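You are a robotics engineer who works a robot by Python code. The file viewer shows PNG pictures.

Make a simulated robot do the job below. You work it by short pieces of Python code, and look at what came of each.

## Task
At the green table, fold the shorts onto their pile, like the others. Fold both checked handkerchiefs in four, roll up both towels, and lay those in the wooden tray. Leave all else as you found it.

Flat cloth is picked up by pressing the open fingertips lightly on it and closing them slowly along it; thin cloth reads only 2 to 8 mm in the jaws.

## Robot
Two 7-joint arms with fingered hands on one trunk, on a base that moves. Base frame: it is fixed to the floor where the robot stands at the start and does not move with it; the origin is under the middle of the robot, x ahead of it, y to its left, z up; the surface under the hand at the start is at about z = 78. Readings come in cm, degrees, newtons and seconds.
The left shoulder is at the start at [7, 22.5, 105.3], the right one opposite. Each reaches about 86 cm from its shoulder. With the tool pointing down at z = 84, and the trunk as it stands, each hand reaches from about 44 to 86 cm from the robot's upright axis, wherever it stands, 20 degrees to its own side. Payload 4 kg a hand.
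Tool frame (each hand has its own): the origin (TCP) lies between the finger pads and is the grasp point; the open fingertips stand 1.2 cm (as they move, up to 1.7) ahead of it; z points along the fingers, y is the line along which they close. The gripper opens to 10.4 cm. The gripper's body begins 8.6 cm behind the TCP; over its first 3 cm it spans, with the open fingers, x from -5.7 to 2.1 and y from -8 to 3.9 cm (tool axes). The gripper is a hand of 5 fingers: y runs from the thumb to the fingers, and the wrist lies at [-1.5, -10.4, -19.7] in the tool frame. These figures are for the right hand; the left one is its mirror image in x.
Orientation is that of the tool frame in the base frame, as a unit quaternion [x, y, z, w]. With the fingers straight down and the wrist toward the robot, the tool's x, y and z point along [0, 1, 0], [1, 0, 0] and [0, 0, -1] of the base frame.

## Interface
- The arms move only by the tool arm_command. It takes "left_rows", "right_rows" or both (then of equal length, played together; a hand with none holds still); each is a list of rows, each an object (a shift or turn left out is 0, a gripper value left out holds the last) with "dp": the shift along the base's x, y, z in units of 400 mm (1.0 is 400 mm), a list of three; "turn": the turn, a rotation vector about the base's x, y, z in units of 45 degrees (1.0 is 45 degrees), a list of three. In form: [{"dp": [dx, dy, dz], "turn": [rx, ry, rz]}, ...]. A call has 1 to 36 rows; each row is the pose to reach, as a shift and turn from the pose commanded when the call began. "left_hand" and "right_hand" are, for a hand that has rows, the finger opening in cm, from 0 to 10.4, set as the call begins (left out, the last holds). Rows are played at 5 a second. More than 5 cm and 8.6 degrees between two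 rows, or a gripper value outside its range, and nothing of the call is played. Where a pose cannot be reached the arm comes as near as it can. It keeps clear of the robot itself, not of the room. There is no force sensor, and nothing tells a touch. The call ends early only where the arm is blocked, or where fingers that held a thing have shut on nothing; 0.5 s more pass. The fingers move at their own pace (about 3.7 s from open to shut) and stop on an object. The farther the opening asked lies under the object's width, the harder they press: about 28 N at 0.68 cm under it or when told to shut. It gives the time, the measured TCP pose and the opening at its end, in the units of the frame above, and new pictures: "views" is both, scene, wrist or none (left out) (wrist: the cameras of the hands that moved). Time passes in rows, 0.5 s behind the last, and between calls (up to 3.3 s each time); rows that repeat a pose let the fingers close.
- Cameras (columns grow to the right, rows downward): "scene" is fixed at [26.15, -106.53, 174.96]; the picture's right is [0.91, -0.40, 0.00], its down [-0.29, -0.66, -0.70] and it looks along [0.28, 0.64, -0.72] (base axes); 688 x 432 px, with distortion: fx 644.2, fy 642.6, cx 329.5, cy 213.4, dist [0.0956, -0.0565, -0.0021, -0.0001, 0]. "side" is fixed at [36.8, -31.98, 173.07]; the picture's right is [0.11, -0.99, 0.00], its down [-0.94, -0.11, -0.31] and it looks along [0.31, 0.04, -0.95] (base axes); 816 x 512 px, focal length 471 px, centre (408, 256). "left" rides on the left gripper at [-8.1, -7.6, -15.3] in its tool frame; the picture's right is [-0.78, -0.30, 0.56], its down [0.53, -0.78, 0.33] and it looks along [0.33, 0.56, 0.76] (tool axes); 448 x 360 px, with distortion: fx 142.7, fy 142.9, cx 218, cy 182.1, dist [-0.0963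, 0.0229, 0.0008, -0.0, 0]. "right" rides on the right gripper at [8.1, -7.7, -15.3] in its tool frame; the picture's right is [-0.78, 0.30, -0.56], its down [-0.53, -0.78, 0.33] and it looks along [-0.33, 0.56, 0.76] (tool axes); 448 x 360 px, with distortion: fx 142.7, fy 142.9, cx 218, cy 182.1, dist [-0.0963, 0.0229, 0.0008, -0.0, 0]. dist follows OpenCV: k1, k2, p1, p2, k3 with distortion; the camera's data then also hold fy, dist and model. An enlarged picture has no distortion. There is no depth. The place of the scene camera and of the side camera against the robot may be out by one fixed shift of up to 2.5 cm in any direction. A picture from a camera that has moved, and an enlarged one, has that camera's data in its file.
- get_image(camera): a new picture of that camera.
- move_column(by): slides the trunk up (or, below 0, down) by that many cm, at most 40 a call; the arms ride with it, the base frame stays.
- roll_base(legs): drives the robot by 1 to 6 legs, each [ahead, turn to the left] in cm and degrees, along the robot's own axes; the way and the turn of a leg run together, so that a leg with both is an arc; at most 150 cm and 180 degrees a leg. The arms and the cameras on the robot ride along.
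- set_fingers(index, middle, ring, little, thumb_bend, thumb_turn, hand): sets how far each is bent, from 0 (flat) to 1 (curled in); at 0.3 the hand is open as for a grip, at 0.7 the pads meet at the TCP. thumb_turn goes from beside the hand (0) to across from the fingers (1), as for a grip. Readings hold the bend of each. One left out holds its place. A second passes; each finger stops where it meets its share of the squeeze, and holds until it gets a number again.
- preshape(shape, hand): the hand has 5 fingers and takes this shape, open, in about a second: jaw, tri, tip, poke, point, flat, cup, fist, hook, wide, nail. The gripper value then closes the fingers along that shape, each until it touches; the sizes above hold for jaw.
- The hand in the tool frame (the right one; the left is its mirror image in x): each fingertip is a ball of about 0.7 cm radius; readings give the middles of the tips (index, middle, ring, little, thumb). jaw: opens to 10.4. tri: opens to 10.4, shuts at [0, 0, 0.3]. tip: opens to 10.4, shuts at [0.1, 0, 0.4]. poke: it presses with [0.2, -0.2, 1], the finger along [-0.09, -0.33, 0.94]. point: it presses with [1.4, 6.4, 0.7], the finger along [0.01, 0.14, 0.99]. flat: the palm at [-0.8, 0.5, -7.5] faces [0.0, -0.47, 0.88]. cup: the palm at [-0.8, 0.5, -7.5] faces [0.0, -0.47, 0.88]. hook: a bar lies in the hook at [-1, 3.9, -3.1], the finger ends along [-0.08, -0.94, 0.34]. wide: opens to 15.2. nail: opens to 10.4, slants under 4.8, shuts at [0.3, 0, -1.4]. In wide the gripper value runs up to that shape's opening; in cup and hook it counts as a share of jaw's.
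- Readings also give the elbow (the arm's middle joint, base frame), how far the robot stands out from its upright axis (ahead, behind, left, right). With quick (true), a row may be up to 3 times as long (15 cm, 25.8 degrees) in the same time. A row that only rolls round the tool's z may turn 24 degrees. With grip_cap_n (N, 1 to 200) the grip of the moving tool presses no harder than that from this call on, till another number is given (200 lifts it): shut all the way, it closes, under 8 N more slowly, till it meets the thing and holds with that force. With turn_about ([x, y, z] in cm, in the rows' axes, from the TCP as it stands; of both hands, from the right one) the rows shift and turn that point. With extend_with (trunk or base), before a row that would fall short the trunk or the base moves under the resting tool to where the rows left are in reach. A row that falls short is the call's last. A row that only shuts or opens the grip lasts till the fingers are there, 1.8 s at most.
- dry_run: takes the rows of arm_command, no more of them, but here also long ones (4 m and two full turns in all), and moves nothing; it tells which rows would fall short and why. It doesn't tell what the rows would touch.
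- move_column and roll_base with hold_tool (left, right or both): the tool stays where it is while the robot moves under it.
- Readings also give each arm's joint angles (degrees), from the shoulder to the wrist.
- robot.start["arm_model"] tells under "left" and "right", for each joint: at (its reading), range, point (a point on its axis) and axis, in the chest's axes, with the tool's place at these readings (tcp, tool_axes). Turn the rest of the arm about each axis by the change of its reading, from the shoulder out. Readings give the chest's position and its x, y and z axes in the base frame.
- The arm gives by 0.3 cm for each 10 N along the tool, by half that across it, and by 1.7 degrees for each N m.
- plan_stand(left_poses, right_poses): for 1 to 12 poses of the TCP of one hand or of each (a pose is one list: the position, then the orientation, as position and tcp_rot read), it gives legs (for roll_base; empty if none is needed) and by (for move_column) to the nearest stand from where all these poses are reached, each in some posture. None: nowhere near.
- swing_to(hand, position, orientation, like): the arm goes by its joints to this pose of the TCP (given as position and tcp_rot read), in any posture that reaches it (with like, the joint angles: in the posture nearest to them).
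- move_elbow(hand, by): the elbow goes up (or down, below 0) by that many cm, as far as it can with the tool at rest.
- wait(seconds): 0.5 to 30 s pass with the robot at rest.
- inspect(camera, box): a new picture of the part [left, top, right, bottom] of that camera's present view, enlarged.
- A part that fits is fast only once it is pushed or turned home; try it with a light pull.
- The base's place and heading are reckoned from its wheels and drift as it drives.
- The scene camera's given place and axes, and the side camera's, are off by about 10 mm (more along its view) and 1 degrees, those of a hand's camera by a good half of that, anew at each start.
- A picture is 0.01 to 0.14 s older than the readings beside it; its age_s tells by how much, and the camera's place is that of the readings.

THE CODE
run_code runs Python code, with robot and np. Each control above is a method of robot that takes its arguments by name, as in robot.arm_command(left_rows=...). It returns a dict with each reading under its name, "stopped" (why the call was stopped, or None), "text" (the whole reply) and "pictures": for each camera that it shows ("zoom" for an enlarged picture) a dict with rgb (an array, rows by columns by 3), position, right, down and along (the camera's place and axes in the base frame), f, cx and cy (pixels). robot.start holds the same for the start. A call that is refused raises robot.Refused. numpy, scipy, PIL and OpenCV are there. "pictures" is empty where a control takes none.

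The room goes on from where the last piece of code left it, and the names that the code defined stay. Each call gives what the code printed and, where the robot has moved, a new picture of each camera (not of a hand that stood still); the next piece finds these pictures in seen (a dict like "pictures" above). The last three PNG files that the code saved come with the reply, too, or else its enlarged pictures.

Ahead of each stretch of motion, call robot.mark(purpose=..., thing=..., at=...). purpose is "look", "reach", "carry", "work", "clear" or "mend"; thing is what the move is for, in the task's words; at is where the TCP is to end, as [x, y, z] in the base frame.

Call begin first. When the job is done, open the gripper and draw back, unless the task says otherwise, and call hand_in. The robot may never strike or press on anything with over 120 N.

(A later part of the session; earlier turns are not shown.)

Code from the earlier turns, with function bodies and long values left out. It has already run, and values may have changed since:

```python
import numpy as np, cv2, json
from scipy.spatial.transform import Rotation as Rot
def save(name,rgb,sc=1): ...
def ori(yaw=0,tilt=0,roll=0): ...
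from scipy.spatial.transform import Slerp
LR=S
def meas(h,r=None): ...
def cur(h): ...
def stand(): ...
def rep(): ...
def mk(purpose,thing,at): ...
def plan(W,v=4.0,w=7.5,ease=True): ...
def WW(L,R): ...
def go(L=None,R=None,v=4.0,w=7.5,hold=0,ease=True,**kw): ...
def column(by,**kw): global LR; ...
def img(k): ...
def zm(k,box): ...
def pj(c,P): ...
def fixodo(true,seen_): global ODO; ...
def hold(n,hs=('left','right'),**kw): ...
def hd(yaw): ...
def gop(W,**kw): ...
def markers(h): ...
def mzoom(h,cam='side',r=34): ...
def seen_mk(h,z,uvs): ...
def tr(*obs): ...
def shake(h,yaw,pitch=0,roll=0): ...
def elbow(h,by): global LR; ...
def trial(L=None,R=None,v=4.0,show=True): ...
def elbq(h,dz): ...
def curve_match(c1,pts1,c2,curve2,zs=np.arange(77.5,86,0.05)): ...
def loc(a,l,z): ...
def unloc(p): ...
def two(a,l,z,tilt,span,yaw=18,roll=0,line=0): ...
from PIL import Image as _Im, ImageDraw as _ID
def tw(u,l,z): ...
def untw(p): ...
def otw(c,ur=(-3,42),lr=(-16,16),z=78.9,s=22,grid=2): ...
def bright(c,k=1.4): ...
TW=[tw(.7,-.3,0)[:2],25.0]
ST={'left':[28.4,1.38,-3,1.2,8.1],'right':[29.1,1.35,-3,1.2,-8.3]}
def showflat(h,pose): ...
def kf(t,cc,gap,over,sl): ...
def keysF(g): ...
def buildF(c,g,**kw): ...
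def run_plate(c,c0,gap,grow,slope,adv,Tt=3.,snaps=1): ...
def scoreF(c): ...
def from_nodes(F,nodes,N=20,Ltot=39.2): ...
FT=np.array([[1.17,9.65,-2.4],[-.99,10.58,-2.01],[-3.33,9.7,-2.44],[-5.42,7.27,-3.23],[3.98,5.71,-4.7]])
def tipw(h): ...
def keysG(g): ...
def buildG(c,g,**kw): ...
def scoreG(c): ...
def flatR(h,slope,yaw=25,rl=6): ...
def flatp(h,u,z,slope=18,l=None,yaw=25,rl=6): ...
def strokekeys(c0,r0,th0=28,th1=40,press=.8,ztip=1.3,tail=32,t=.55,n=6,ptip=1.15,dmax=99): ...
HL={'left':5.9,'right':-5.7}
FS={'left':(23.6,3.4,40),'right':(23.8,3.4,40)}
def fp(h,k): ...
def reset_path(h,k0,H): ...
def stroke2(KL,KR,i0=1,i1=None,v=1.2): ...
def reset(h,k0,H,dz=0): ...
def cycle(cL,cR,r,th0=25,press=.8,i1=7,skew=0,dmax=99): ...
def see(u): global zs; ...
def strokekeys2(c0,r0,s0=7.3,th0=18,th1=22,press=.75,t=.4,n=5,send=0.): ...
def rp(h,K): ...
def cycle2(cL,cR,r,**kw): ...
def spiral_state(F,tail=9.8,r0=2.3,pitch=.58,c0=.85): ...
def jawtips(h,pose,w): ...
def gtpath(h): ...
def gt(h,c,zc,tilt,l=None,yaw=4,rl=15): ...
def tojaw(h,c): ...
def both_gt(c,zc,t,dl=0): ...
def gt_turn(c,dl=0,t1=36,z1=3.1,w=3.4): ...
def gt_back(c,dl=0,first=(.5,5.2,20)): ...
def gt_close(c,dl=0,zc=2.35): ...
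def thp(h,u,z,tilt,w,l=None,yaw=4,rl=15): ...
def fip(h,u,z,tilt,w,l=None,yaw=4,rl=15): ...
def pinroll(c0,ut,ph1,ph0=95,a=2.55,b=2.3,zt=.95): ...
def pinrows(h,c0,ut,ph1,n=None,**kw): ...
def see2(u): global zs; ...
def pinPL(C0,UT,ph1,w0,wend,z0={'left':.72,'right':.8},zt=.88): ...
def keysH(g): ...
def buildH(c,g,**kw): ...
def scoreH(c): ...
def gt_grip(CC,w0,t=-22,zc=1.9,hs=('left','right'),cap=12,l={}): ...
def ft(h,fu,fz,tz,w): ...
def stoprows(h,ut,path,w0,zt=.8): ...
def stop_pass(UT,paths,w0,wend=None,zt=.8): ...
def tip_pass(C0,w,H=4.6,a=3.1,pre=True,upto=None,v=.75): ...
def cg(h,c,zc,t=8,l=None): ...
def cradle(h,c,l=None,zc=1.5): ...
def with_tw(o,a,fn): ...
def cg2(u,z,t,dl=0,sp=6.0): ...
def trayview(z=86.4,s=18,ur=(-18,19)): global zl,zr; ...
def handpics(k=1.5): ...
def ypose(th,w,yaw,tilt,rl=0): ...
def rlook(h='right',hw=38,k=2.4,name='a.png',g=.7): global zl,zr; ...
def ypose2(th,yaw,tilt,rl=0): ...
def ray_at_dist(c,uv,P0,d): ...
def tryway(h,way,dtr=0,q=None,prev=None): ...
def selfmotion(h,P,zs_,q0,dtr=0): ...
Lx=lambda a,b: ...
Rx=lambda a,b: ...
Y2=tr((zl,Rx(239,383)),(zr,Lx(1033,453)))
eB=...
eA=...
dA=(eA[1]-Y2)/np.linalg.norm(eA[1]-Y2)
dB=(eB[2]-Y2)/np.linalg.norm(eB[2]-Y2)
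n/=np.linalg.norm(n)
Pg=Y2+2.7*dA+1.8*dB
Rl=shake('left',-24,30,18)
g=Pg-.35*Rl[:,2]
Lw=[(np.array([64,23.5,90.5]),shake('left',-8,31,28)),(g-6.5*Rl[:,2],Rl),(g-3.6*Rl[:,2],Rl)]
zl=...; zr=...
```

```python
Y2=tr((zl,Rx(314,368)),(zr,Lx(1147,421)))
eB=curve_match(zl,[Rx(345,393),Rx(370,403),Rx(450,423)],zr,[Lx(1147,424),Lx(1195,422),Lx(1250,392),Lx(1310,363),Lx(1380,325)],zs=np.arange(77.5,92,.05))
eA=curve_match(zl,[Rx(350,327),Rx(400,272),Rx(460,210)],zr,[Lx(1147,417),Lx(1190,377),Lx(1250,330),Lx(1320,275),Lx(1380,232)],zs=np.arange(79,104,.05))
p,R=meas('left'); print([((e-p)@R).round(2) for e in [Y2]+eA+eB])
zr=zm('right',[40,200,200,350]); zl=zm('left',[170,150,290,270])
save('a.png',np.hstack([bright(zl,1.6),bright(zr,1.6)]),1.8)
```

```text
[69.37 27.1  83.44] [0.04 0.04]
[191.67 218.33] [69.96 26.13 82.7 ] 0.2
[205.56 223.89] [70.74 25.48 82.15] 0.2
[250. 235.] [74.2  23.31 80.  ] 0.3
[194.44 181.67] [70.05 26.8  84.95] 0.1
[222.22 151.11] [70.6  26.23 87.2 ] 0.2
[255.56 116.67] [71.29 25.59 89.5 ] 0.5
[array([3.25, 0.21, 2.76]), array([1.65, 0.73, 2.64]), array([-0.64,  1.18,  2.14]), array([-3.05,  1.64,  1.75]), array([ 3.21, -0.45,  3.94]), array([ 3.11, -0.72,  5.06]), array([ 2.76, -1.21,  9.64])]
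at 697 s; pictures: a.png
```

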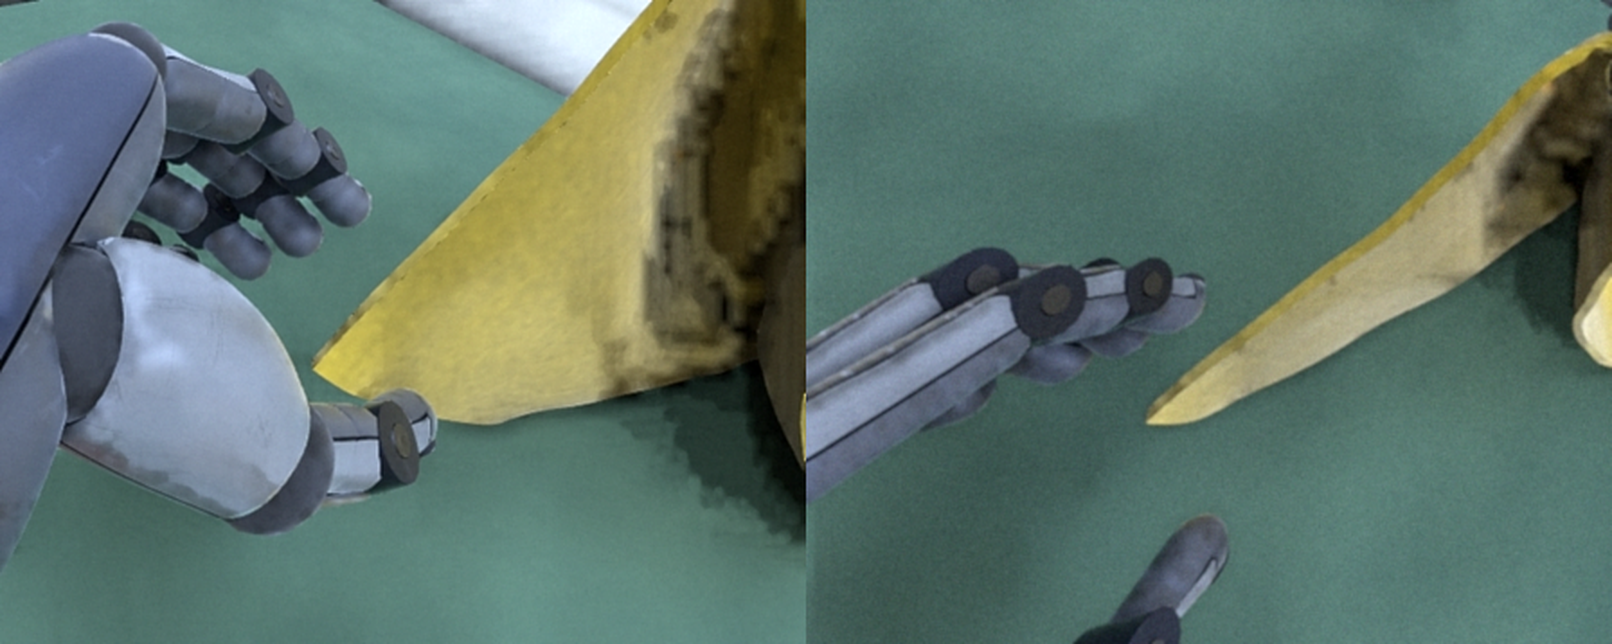

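```python
p,R=cur('left')
go([(p+R@np.array([.3,.7,1.5]),R),(p+R@np.array([.45,.6,3.65]),R)],None,v=1.0,margin=2)
hold(2,hs=('left',),lh=0,margin=2); print(LR['left_gripper_width'],np.array(LR['left_fingertips']))
zr=zm('right',[40,200,200,350]); zl=zm('left',[170,150,290,270])
save('a.png',np.hstack([bright(zl,1.6),bright(zr,1.6)]),1.8)
```

```text
0.0 [[-0.6   0.37  0.51]
 [ 1.32  0.3   0.23]
 [ 2.65 -0.12  0.06]
 [ 4.27  0.23 -1.19]
 [-0.04 -0.76  0.48]]
at 701 s; pictures: scene, left, side, a.png
```

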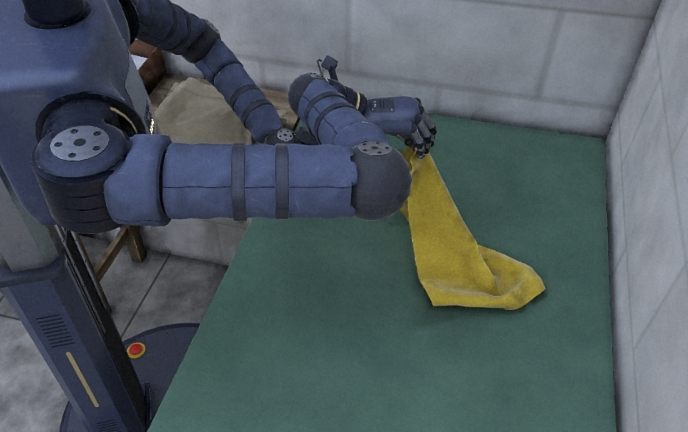

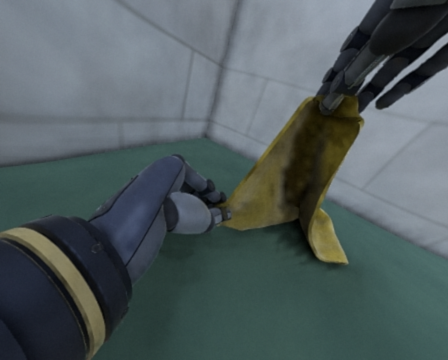

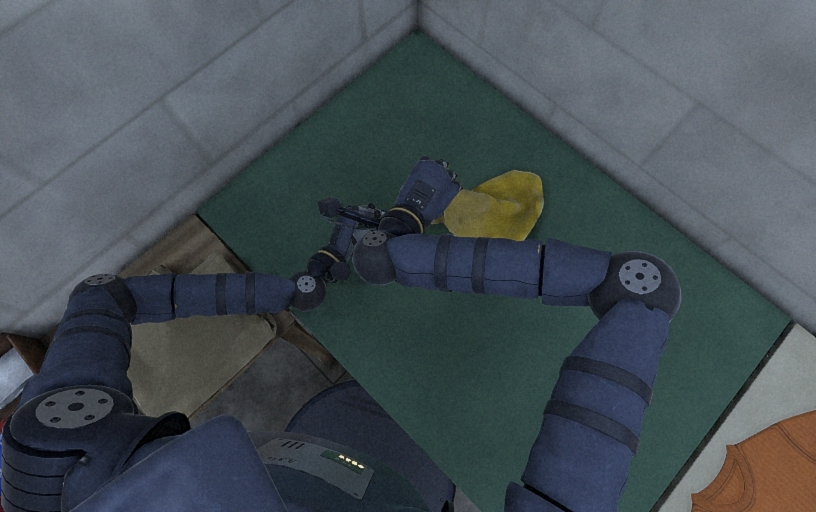

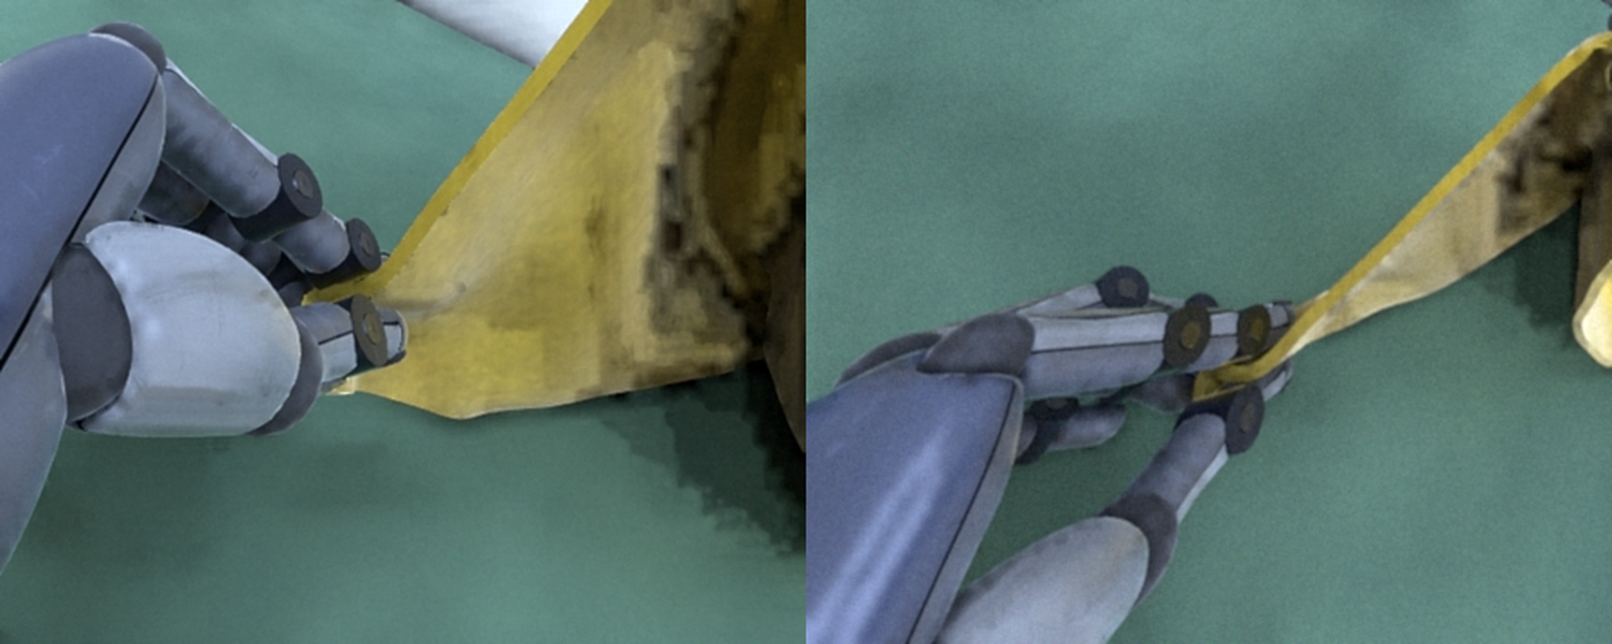

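```python
ST0=stand().copy(); H0=ST0[2]; print(ST0)
pL,RL_=cur('left'); pR,RR_=cur('right'); d0=pL-pR; sp0=np.linalg.norm(d0); print(sp0)
d1=hd(H0+90); YSP=17.0
def mixpose(c,t,tilt,yaw=20,span=YSP):
    u0=d0/sp0; om=np.arccos(u0@d1); d=(np.sin((1-t)*om)*u0+np.sin(t*om)*d1)/np.sin(om)
    A=Slerp([0,1],Rot.from_matrix([RL_,ori(H0-yaw,tilt)]))(t).as_matrix(); Bq=Slerp([0,1],Rot.from_matrix([RR_,ori(H0+yaw,tilt)]))(min(1,t*1.3)).as_matrix()
    return (np.array(c)+d*span/2,A),(np.array(c)-d*span/2,Bq)
c0=(pL+pR)/2
W=[mixpose(c0+[0,-1.5,3],.25,28),mixpose(loc(53,1.5,101),.55,28),mixpose(loc(52,0.5,108),.85,28),two(49,0,117,28,YSP,20),two(42.5,0,129,28,YSP,20)]
def handgap(PL):
    pts={'left':np.array([[-8.1,-7.7,-15.3],[1.5,-10.4,-19.7],[1,-3,-10],[-3,-9,-17.5],[0,-5,-7]]),'right':np.array([[8.1,-7.7,-15.3],[-1.5,-10.4,-19.7],[-1,-3,-10],[3,-9,-17.5],[0,-5,-7]])}
    return [round(float(np.linalg.norm((a[0]+pts['left']@a[1].T)[:,None]-(b[0]+pts['right']@b[1].T)[None],axis=2).min()),1) for a,b in zip(PL['left'],PL['right'])]
PL=plan(WW([w[0] for w in W],[w[1] for w in W]),[2.5,3,3,3.5,3.5]); print(handgap(PL)); print([round(float(np.linalg.norm(a[0]-b[0])),1) for a,b in zip(PL['left'],PL['right'])])
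trial([w[0] for w in W],[w[1] for w in W],v=[2.5,3,3,3.5,3.5])
tryway('left',[w[0] for w in W]); tryway('right',[w[1] for w in W]);
```

```text
[ 26.47  -4.63  27.89 122.72]
17.28113032472855
[13.5, 12.1, 11.1, 10.7, 10.9, 10.9, 11.1, 11.6, 11.8, 11.7, 11.4, 11.4, 11.4, 11.4, 11.4, 11.3]
[17.2, 17.1, 16.9, 17.0, 17.0, 16.8, 16.8, 16.9, 17.1, 17.1, 17.0, 17.0, 17.0, 17.0, 17.0, 17.0]
16 rows: every row is in reach
    left [115.  49. -68. 137.  70. -84.  72.] [ 29.  49. 133.] (np.float64(3.3), 'elbow/wallL', 9)
    right [138.  51. -93. 137.  73. -69.  78.] [ 68. -36. 139.] (np.float64(29.9), 'wrist/green', 0)
0 left [70. 26. 90.] [ 42.  45. -84. 115. -30. -52. 135.] [ 27.  46. 105.] (np.float64(6.1), 'wrist/pile') err 0.0
0 left [68. 28. 97.] [ 57.  53. -88. 127. -11. -56. 111.] [ 26.  49. 111.] (np.float64(4.8), 'elbow/wallL') err 0.0
0 left [ 68.  27. 107.] [ 79.  53. -88. 135.  16. -64.  87.] [ 29.  51. 119.] (np.float64(3.4), 'elbow/wallL') err 0.0
0 left [ 66.  26. 117.] [ 97.  51. -81. 138.  42. -73.  74.] [ 30.  50. 126.] (np.float64(3.3), 'elbow/wallL') err 0.0
0 left [ 60.  23. 129.] [115.  49. -68. 137.  70. -84.  72.] [ 29.  49. 133.] (np.float64(3.7), 'elbow/wallL') err 0.0
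0 right [ 78.  18. 103.] [  92.   26. -108.  121.   17.  -90.  111.] [ 76. -18. 123.] (np.float64(30.4), 'wrist/green') err 0.0
0 right [ 77.  15. 105.] [  98.   37. -110.  129.   17.  -75.  102.] [ 76. -25. 126.] (np.float64(32.2), 'wrist/green') err 0.0
0 right [ 76.  13. 109.] [ 106.   47. -109.  133.   25.  -61.   91.] [ 74. -31. 129.] (np.float64(33.2), 'elbow/wallB') err 0.0
0 right [ 74.  11. 117.] [ 119.   50. -104.  138.   42.  -63.   86.] [ 72. -33. 133.] (np.float64(34.7), 'elbow/wallB') err 0.0
0 right [ 68.   8. 129.] [137.  51. -92. 137.  73. -69.  77.] [ 68. -36. 139.] (np.float64(36.9), 'elbow/wallB') err 0.0
at 701 s; pictures: scene, side
```

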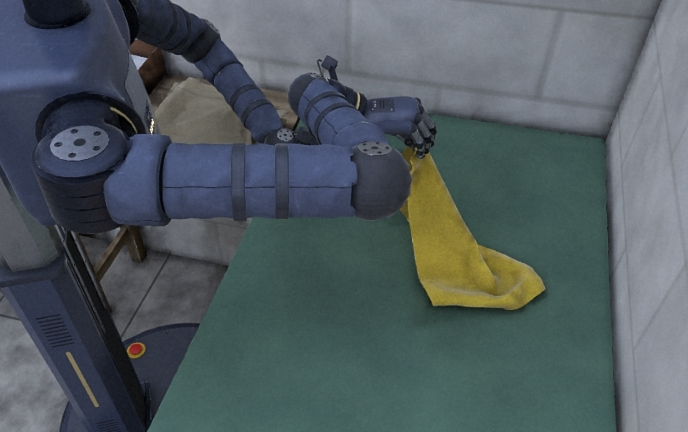

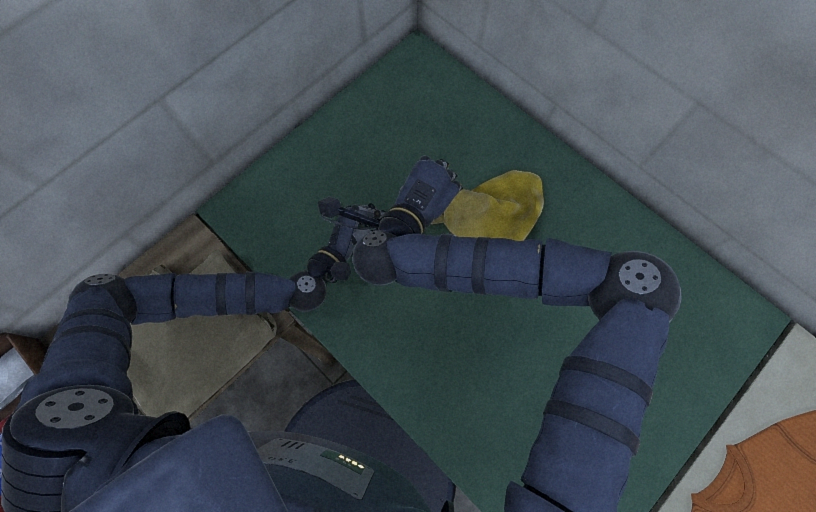

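```python
mk('carry','yellow towel',W[-1][1][0])
gop(W,v=[2.5,3,3,3.5,3.5],margin=2); rep()
zr=zm('right',[0,130,300,360]); zl=zm('left',[148,130,448,360])
save('a.png',np.hstack([bright(zl,1.6),bright(zr,1.6)]),1.8)
```

```text
left [ 60.1   22.78 128.96] ytr [ 8.  28.1 -0.4] err [ 0.04  0.01 -0.04] w 0.0 q [115.  49. -68. 137.  70. -84.  73.] elb [ 29.  49. 133.]
right [ 68.04   7.78 129.  ] ytr [47.8 27.8 -0.1] err [ 0.02  0.04 -0.  ] w 0.0 q [138.  51. -92. 137.  74. -69.  77.] elb [ 68. -36. 139.]
stand [ 26.53  -4.62  27.89 122.73] t 704.9 stopped: None
at 705 s; pictures: scene, right, left, side, a.png
```

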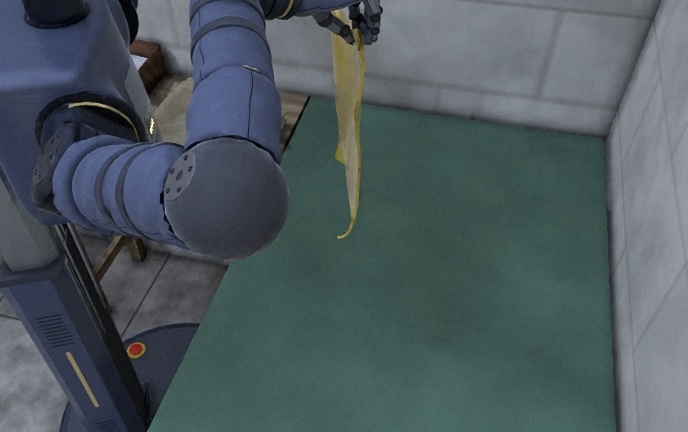

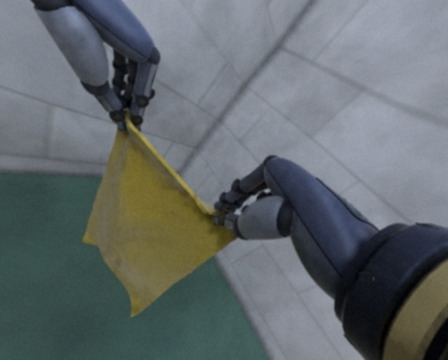

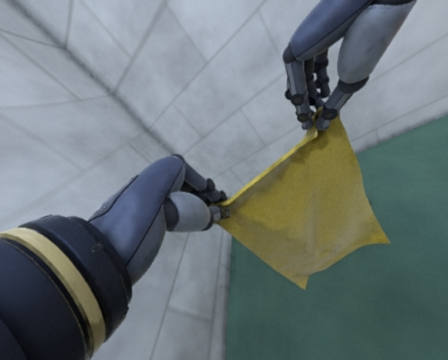

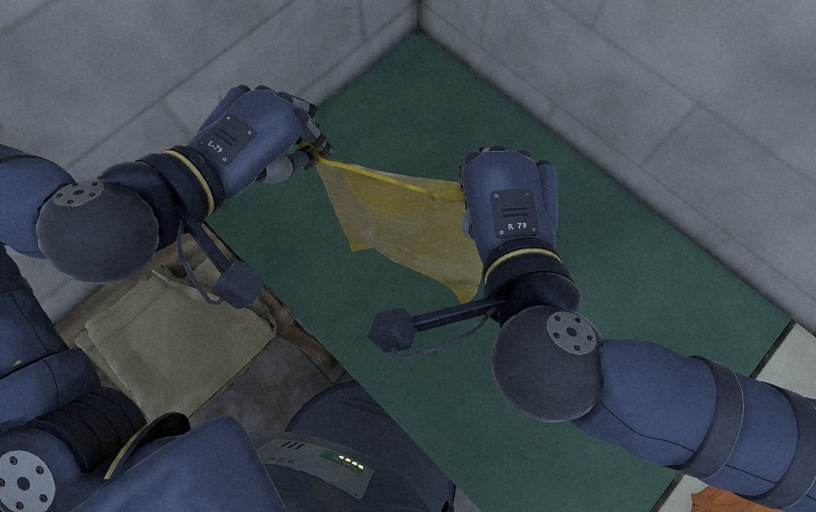

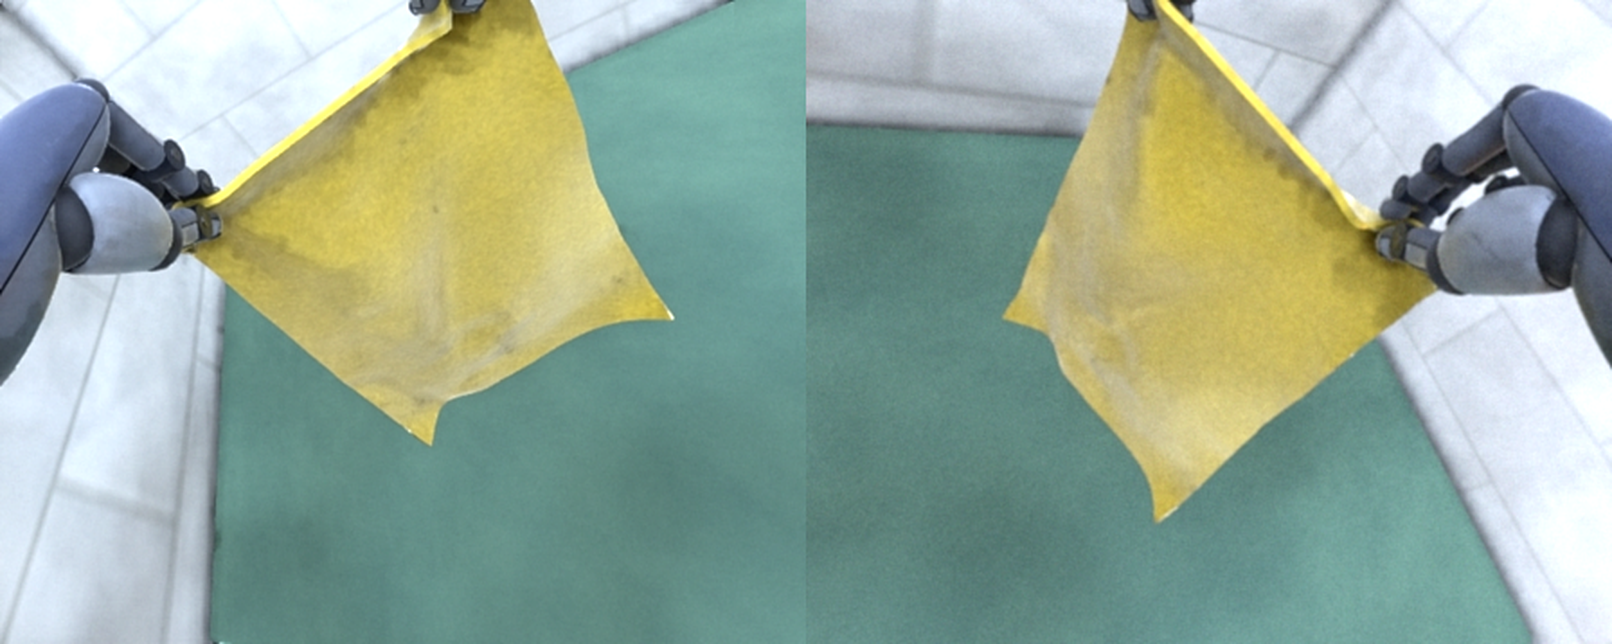

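```python
bl=tr((zl,Rx(432,446)),(zr,Lx(1003,319))); br=tr((zl,Rx(673,319)),(zr,Lx(1158,522)))
print(unloc(bl),unloc(br),np.linalg.norm(bl-br))
e=curve_match(zl,[Rx(441,405),Rx(490,388),Rx(540,358),Rx(590,332),Rx(630,321)],zr,[Lx(1003,319),Lx(1045,332),Lx(1060,370),Lx(1100,415),Lx(1140,463),Lx(1152,490),Lx(1158,522)],zs=np.arange(85,100,.05))
print([unloc(x).round(1) for x in e])
P=np.array([bl]+e+[br]); print(np.linalg.norm(np.diff(P,axis=0),axis=1).sum())
for dz in (0,):
    W=[two(43.5,0,113.5,28,YSP,20),two(51,0,109.5,28,YSP,20),two(70,0,93,28,YSP,20),two(78,0,86,30,YSP,20),two(74,0,85,40,YSP,20),two(70,0,81.8,45,YSP,20)]
    tryway('left',[w[0] for w in W],-12); tryway('right',[w[1] for w in W],-12)
```

```text
[59.18 23.45 93.3 ] [0.1 0.1]
[67.18  2.18 91.51] [0.15 0.15]
[42.04  9.52 93.3 ] [ 39.16 -13.02  91.51] 22.798032110395354
[245. 225.] [62.   21.34 94.2 ] 5.9
[272.22 215.56] [60.91 16.42 99.95] 2.2
[300.   198.89] [62.44 12.32 99.95] 3.2
[327.78 184.44] [63.72  8.55 99.75] 0.3
[350.   178.33] [67.29  4.66 91.85] 0.1
[array([43.6,  6.3, 94.2]), array([40.3,  2.5, 99.9]), array([39.7, -1.8, 99.9]), array([39.1, -5.8, 99.7]), array([ 40.4, -10.9,  91.8])]
31.66049357374549
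-12 left [ 61.  23. 114.] [111.  50. -72. 140.  63. -82.  75.] [ 29.  50. 119.] (np.float64(4.4), 'elbow/wallL') err 0.0
-12 left [ 68.  27. 110.] [102.  49. -78. 131.  51. -72.  69.] [ 31.  50. 116.] (np.float64(4.0), 'elbow/wallL') err 0.0
-12 left [84. 36. 93.] [ 82.  37. -88.  93.  30. -41.  63.] [ 38.  48. 107.] (np.float64(3.9), 'elbow/wallL') err 0.0
-12 left [91. 39. 86.] [ 76.  26. -89.  67.  26. -25.  61.] [ 42.  44. 103.] (np.float64(7.0), 'elbow/wallL') err 0.0
-12 left [88. 37. 85.] [ 60.  32. -74.  81.  -5. -28.  75.] [37. 44. 97.] (np.float64(5.9), 'elbow/pile') err 0.0
-12 left [84. 36. 82.] [ 46.  33. -65.  87. -25. -27.  82.] [33. 43. 91.] (np.float64(0.5), 'elbow/pile') err 0.0
-12 right [ 69.   8. 114.] [133.  52. -96. 140.  65. -68.  81.] [ 69. -35. 126.] (np.float64(36.5), 'upper/green') err 0.0
-12 right [ 76.  12. 110.] [ 123.   49. -102.  131.   52.  -61.   79.] [ 71. -33. 123.] (np.float64(34.7), 'upper/green') err 0.0
-12 right [92. 21. 93.] [  97.   35. -109.   93.   27.  -35.   81.] [ 76. -24. 113.] (np.float64(21.9), 'cam/green') err 0.0
-12 right [99. 24. 86.] [  85.   25. -107.   67.   19.  -21.   83.] [ 76. -18. 108.] (np.float64(14.4), 'cam/green') err 0.0
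-12 right [96. 22. 85.] [ 70.  33. -89.  81. -12. -29.  93.] [ 75. -23. 101.] (np.float64(10.2), 'wrist/green') err 0.0
-12 right [92. 21. 82.] [ 57.  35. -82.  87. -31. -32. 100.] [ 72. -26.  96.] (np.float64(5.2), 'wrist/green') err 0.0
at 705 s; pictures: none, as the robot has not moved
```

```python
W=[two(44.3,0,114.4,28,YSP,20),two(51,0,109.7,28,YSP,20),two(70,0,93,28,YSP,20),two(79,0,86,30,YSP,20),two(75,0,85.5,40,YSP,20),two(70.5,0,81.8,45,YSP,20)]
for dz in (5,9):
    for i,h in enumerate(('left','right')):
        tryway(h,[w[i] for w in W],-12,q=elbq(h,dz))
```

```text
-12 left [ 62.  24. 114.] [130.  51. -92. 138.  66. -69.  78.] [ 26.  48. 125.] (np.float64(5.8), 'elbow/wallL') err 0.0
-12 left [ 68.  27. 110.] [121.  50. -98. 131.  52. -62.  77.] [ 28.  49. 122.] (np.float64(5.1), 'elbow/wallL') err 0.0
-12 left [84. 36. 93.] [  95.   36. -106.   93.   27.  -36.   78.] [ 38.  47. 113.] (np.float64(4.8), 'elbow/wallL') err 0.0
-12 left [92. 40. 86.] [  85.   24. -105.   63.   22.  -20.   78.] [ 44.  43. 107.] (np.float64(7.3), 'elbow/wallL') err 0.0
-12 left [89. 38. 86.] [ 69.  32. -86.  78.  -9. -27.  88.] [ 39.  45. 100.] (np.float64(8.9), 'elbow/wallL') err 0.0
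-12 left [85. 36. 82.] [ 55.  35. -78.  86. -30. -30.  96.] [35. 45. 95.] (np.float64(2.9), 'fore/pile') err 0.0
-12 right [ 70.   9. 114.] [ 154.   47. -117.  138.   68.  -54.   86.] [ 64. -36. 132.] (np.float64(40.4), 'upper/green') err 0.0
-12 right [ 76.  12. 110.] [ 142.   44. -122.  131.   52.  -49.   89.] [ 68. -33. 129.] (np.float64(38.6), 'cam/green') err 0.0
-12 right [92. 21. 93.] [ 107.   31. -123.   93.   22.  -31.   97.] [ 75. -22. 118.] (np.float64(21.9), 'cam/green') err 0.0
-12 right [100.  25.  86.] [  91.   21. -119.   63.   13.  -17.   99.] [ 76. -16. 110.] (np.float64(14.4), 'cam/green') err 0.0
-12 right [97. 23. 86.] [  77.   31. -100.   78.  -14.  -29.  105.] [ 76. -22. 104.] (np.float64(10.7), 'wrist/green') err 0.0
-12 right [93. 21. 82.] [ 66.  35. -95.  86. -33. -36. 112.] [ 74. -25.  99.] (np.float64(5.2), 'wrist/green') err 0.0
-12 left [ 62.  24. 114.] [ 146.   49. -109.  138.   67.  -59.   83.] [ 23.  46. 129.] (np.float64(8.2), 'elbow/wallL') err 0.0
-12 left [ 68.  27. 110.] [ 135.   47. -115.  131.   52.  -54.   85.] [ 27.  47. 127.] (np.float64(7.1), 'elbow/wallL') err 0.0
-12 left [84. 36. 93.] [ 103.   33. -119.   93.   24.  -33.   91.] [ 39.  46. 116.] (np.float64(6.5), 'elbow/wallL') err 0.0
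-12 left [92. 40. 86.] [  89.   22. -115.   63.   16.  -18.   93.] [ 45.  43. 109.] (np.float64(8.2), 'elbow/wallL') err 0.0
-12 left [89. 38. 86.] [ 75.  32. -96.  78. -13. -28. 100.] [ 40.  45. 103.] (np.float64(8.6), 'elbow/wallL') err 0.0
-12 left [85. 36. 82.] [ 63.  35. -89.  86. -32. -34. 108.] [36. 46. 98.] (np.float64(5.1), 'fore/pile') err 0.0
-12 right [ 70.   9. 114.] [ 167.   40. -132.  138.   67.  -42.   92.] [ 59. -36. 136.] (np.float64(43.3), 'cam/green') err 0.0
-12 right [ 76.  12. 110.] [ 152.   38. -134.  131.   49.  -41.   99.] [ 64. -32. 134.] (np.float64(38.6), 'cam/green') err 0.0
-12 right [92. 21. 93.] [ 111.   28. -131.   93.   18.  -29.  107.] [ 75. -21. 120.] (np.float64(21.9), 'cam/green') err 0.0
-12 right [100.  25.  86.] [  94.   20. -125.   63.    8.  -17.  110.] [ 76. -15. 112.] (np.float64(14.4), 'cam/green') err 0.0
-12 right [97. 23. 86.] [  82.   30. -108.   78.  -17.  -30.  114.] [ 76. -21. 106.] (np.float64(10.7), 'wrist/green') err 0.0
-12 right [93. 21. 82.] [  72.   34. -104.   86.  -33.  -39.  120.] [ 75. -24. 102.] (np.float64(5.2), 'wrist/green') err 0.0
at 705 s; pictures: none, as the robot has not moved
```

```python
mk('work','yellow towel',two(79,0,86,30,YSP,20)[1][0])
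column(-12); elbow('left',8); rep()
zr=zm('right',[0,130,300,360]); zl=zm('left',[148,130,448,360])
save('a.png',np.hstack([bright(zl,1.6),bright(zr,1.6)]),1.8)
```

```text
left [ 60.05  22.8  116.99] ytr [ 8.1 28.   0.1] err [ 0.04  0.05 -0.09] w 0.0 q [ 146.   50. -102.  137.   74.  -64.   79.] elb [ 22.  46. 129.]
right [ 67.97   7.8  117.02] ytr [47.9 27.8 -0.1] err [ 0.1   0.03 -0.07] w 0.0 q [138.  51. -92. 137.  74. -69.  77.] elb [ 68. -36. 127.]
stand [ 26.48  -4.62  27.89 110.71] t 708.7 stopped: None
at 709 s; pictures: scene, right, left, side, a.png
```

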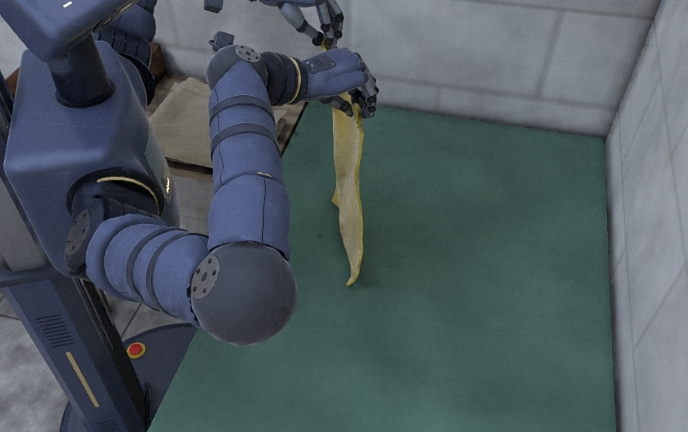

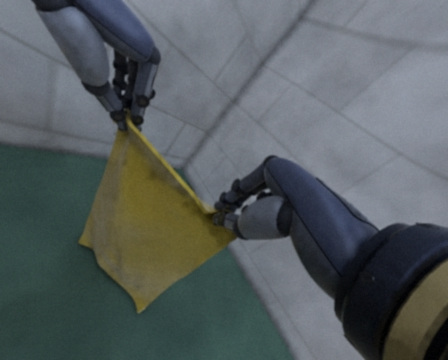

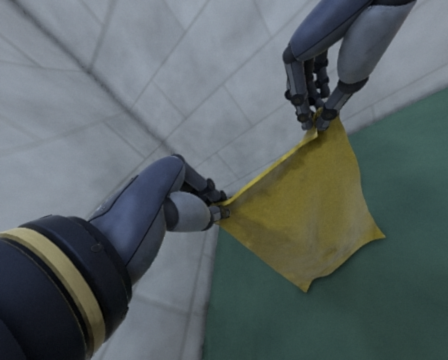

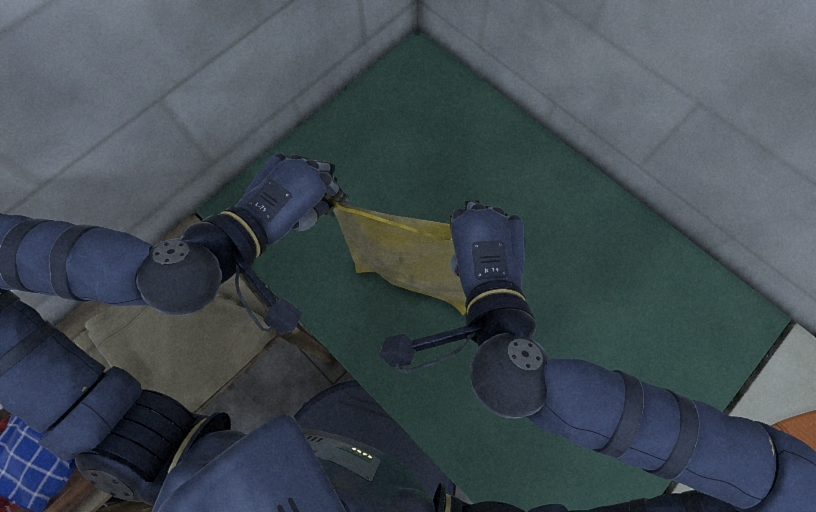

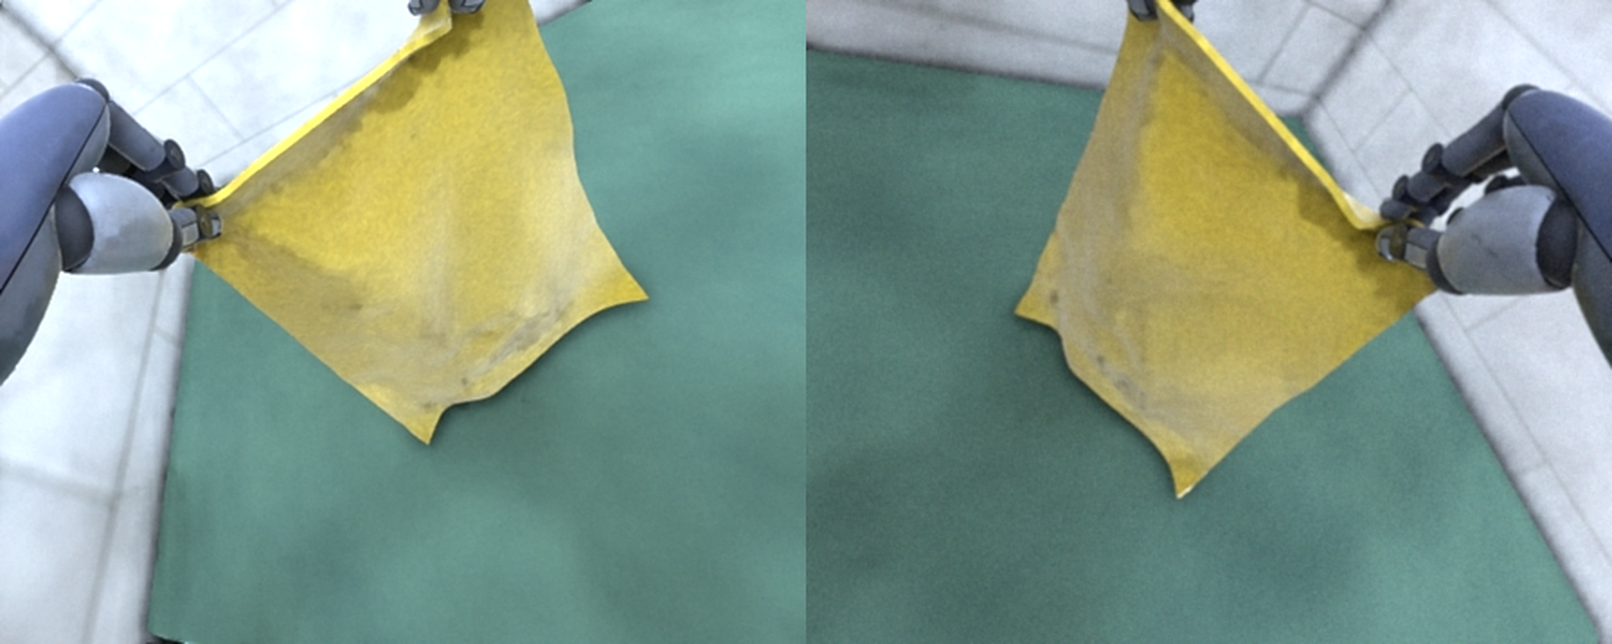

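```python
W=[two(44.6,0,114.5,28,YSP,20),two(51,0,109.7,28,YSP,20),two(70,0,93,28,YSP,20),two(79,0,86,30,YSP,20)]
if trial([w[0] for w in W],[w[1] for w in W],v=[2,3,3.3,2.3]):
    gop(W,v=[2,3,3.3,2.3],margin=2); rep()
    zr=zm('right',[0,90,278,360]); zl=zm('left',[170,90,448,360]); zs=zm('side',[345,105,555,325])
    save('a.png',np.hstack([bright(zl,1.5),bright(zr,1.5)]),1.8)
    TW[0],TW[1]=loc(44.3,-.8,0)[:2],H0
    save('top.png',otw(zs,ur=(-5,42),z=78.6,s=20),1)
```

```text
18 rows: every row is in reach
    left [  88.   22. -113.   63.   18.  -18.   89.] [ 45.  43. 109.] (np.float64(6.0), 'elbow/wallL', 7)
    right [  86.   23. -108.   63.   21.  -19.   82.] [ 76. -17. 108.] (np.float64(14.4), 'cam/green', 17)
left [92.27 39.86 85.84] ytr [ 7.6 29.8 -0. ] err [-0.05  0.03 -0.16] w 0.0 q [  88.   22. -112.   63.   18.  -18.   88.] elb [ 45.  43. 109.]
right [100.35  24.81  85.96] ytr [48.1 30.1  0.2] err [ 0.08 -0.   -0.04] w 0.0 q [  85.   23. -107.   63.   21.  -19.   81.] elb [ 76. -17. 108.]
stand [ 26.46  -4.62  27.89 110.86] t 714.2 stopped: None
at 714 s; pictures: scene, right, left, side, a.png, top.png
```

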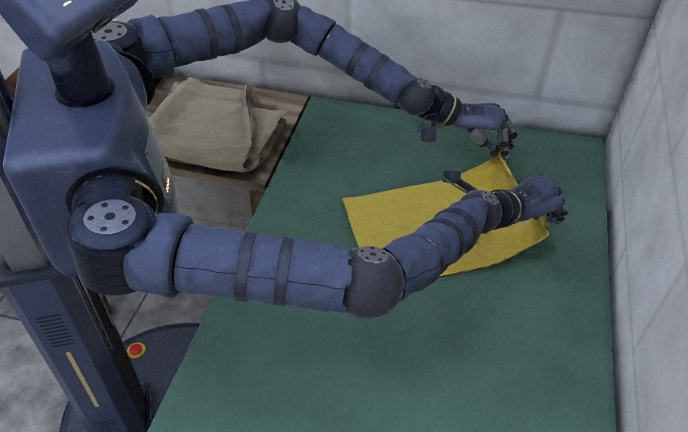

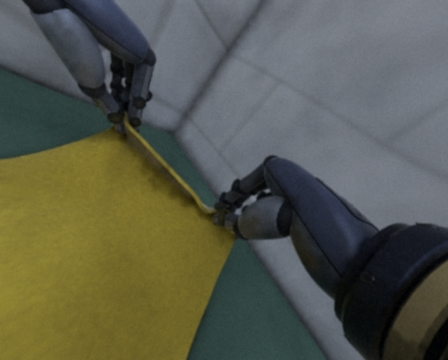

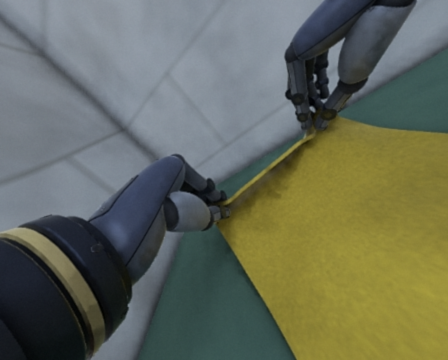

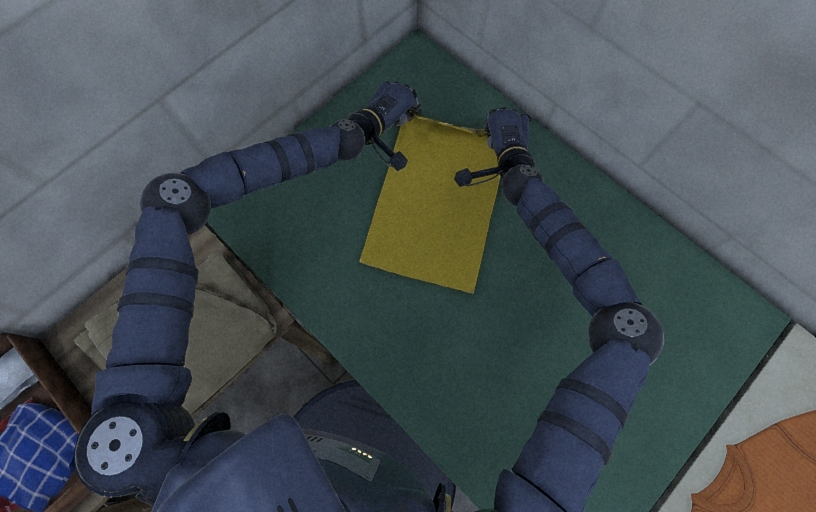

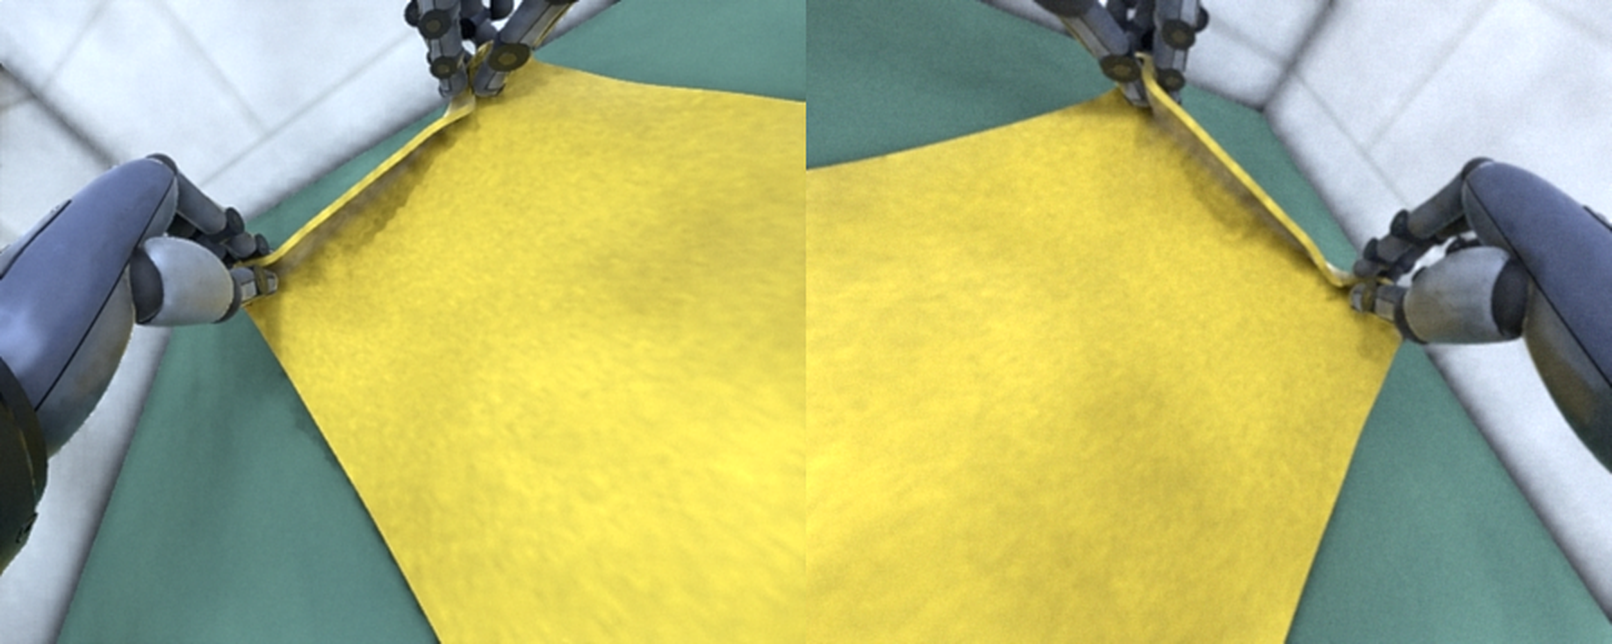

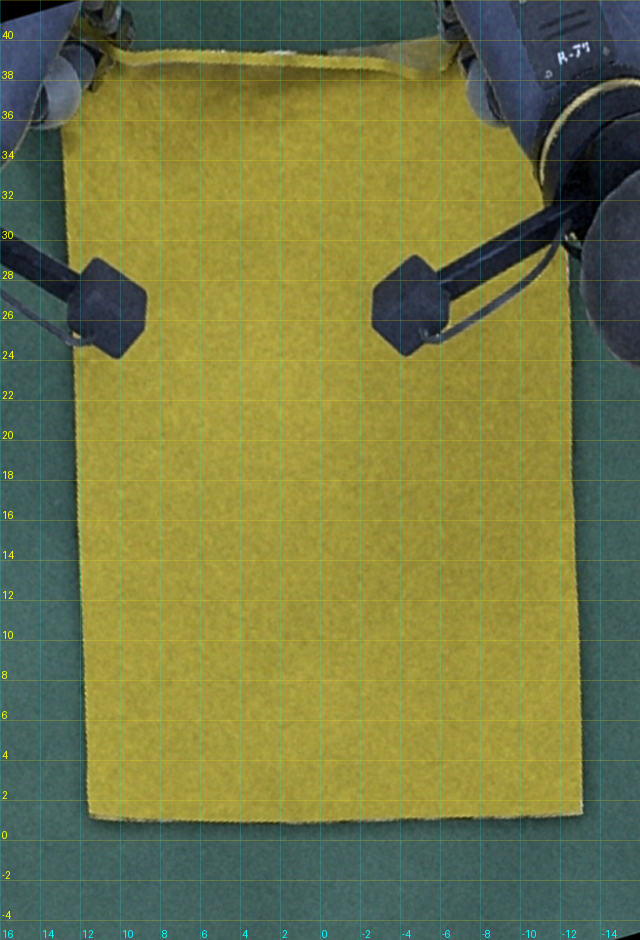

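```python
zL=mzoom('left',r=22); zR=mzoom('right',r=22); out=[]
for h,z in (('left',zL),('right',zR)):
    im=_Im.fromarray(bright(z,1.7)); D=_ID.Draw(im)
    for u,v in pj(z,markers(h)): D.ellipse([u-4,v-4,u+4,v+4],outline='red')
    out.append(np.array(im))
save('m.png',np.hstack(out),1)
print(FS,HL,ST,FT)
```

```text
left told [[469. 296.]
 [357. 232.]]
right told [[341. 266.]
 [483. 264.]]
{'left': (np.float64(1.4659415733495922), np.float64(4.45773146561187), np.float64(22.0)), 'right': (np.float64(1.7159415733495922), np.float64(4.45773146561187), np.float64(22.0))} {'left': 5.9, 'right': -5.7} {'left': [np.float64(19.531117959257617), 2.1, np.float64(5.937772451605429), 4.3, 8.1], 'right': [np.float64(20.181117959257616), 2.1, np.float64(5.937772451605429), 4.3, -8.3]} [[ 1.17  9.65 -2.4 ]
 [-0.99 10.58 -2.01]
 [-3.33  9.7  -2.44]
 [-5.42  7.27 -3.23]
 [ 3.98  5.71 -4.7 ]]
at 714 s; pictures: m.png
```

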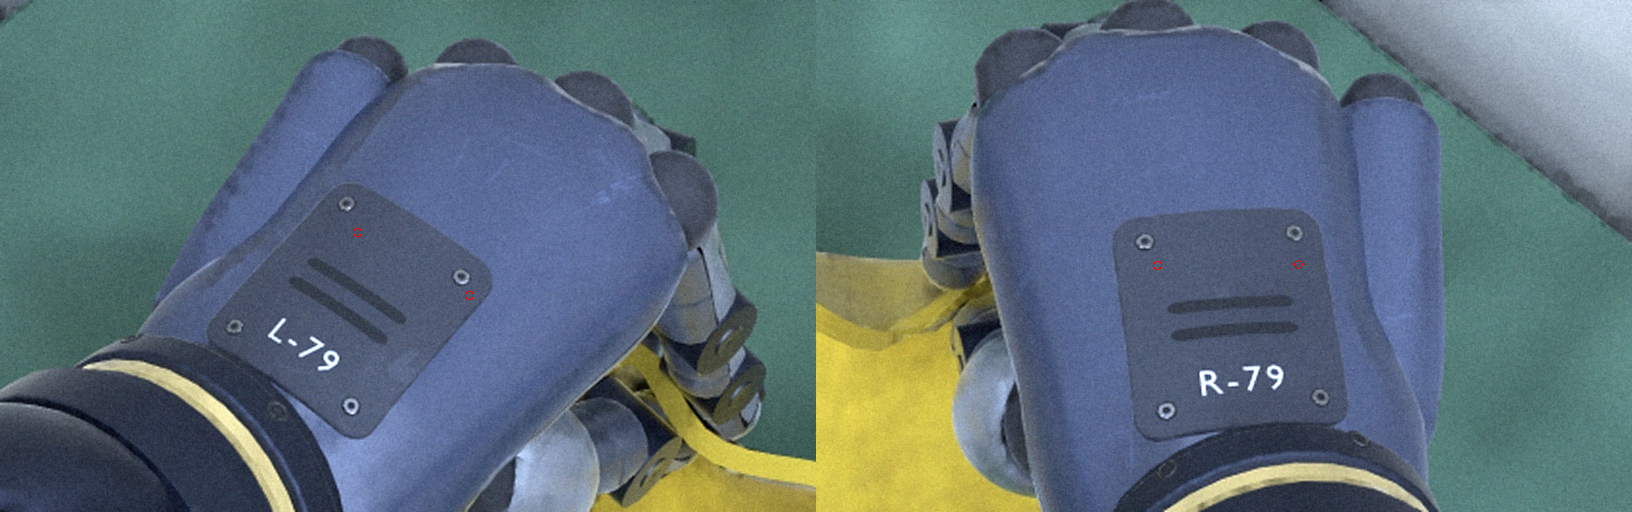

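```python
SL,ML=seen_mk('left',zL,np.array([(461,276),(347,203)])); SR,MR=seen_mk('right',zR,np.array([(1145-816,241),(1295-816,232)]))
fixodo(np.vstack([SL,SR]),np.vstack([ML,MR]))
ST0=stand().copy(); H0=ST0[2]; print(ST0)
TW[0],TW[1]=tw(1.05,-.75,0)[:2],TW[1]+1.4
TW_Y=[TW[0].copy(),TW[1]]; print(TW_Y)
for h in ('left','right'): print(h,untw(cur(h)[0]).round(2))
save('top.png',np.hstack([otw(c,ur=(-3,42),lr=(-15,15),z=78.6,s=17) for c in (zs,img('left'),img('right'))]),1)
```

```text
ODO [0.27 0.92 0.63] res [ 0.07  0.06 -0.05 -0.12  0.08  0.02 -0.12  0.03]
[ 26.83  -4.33  28.03 110.86]
[array([67.28, 15.21]), np.float64(29.28801384359257)]
left [34.33  9.5  86.  ]
right [33.96 -7.5  86.  ]
at 714 s; pictures: top.png
```

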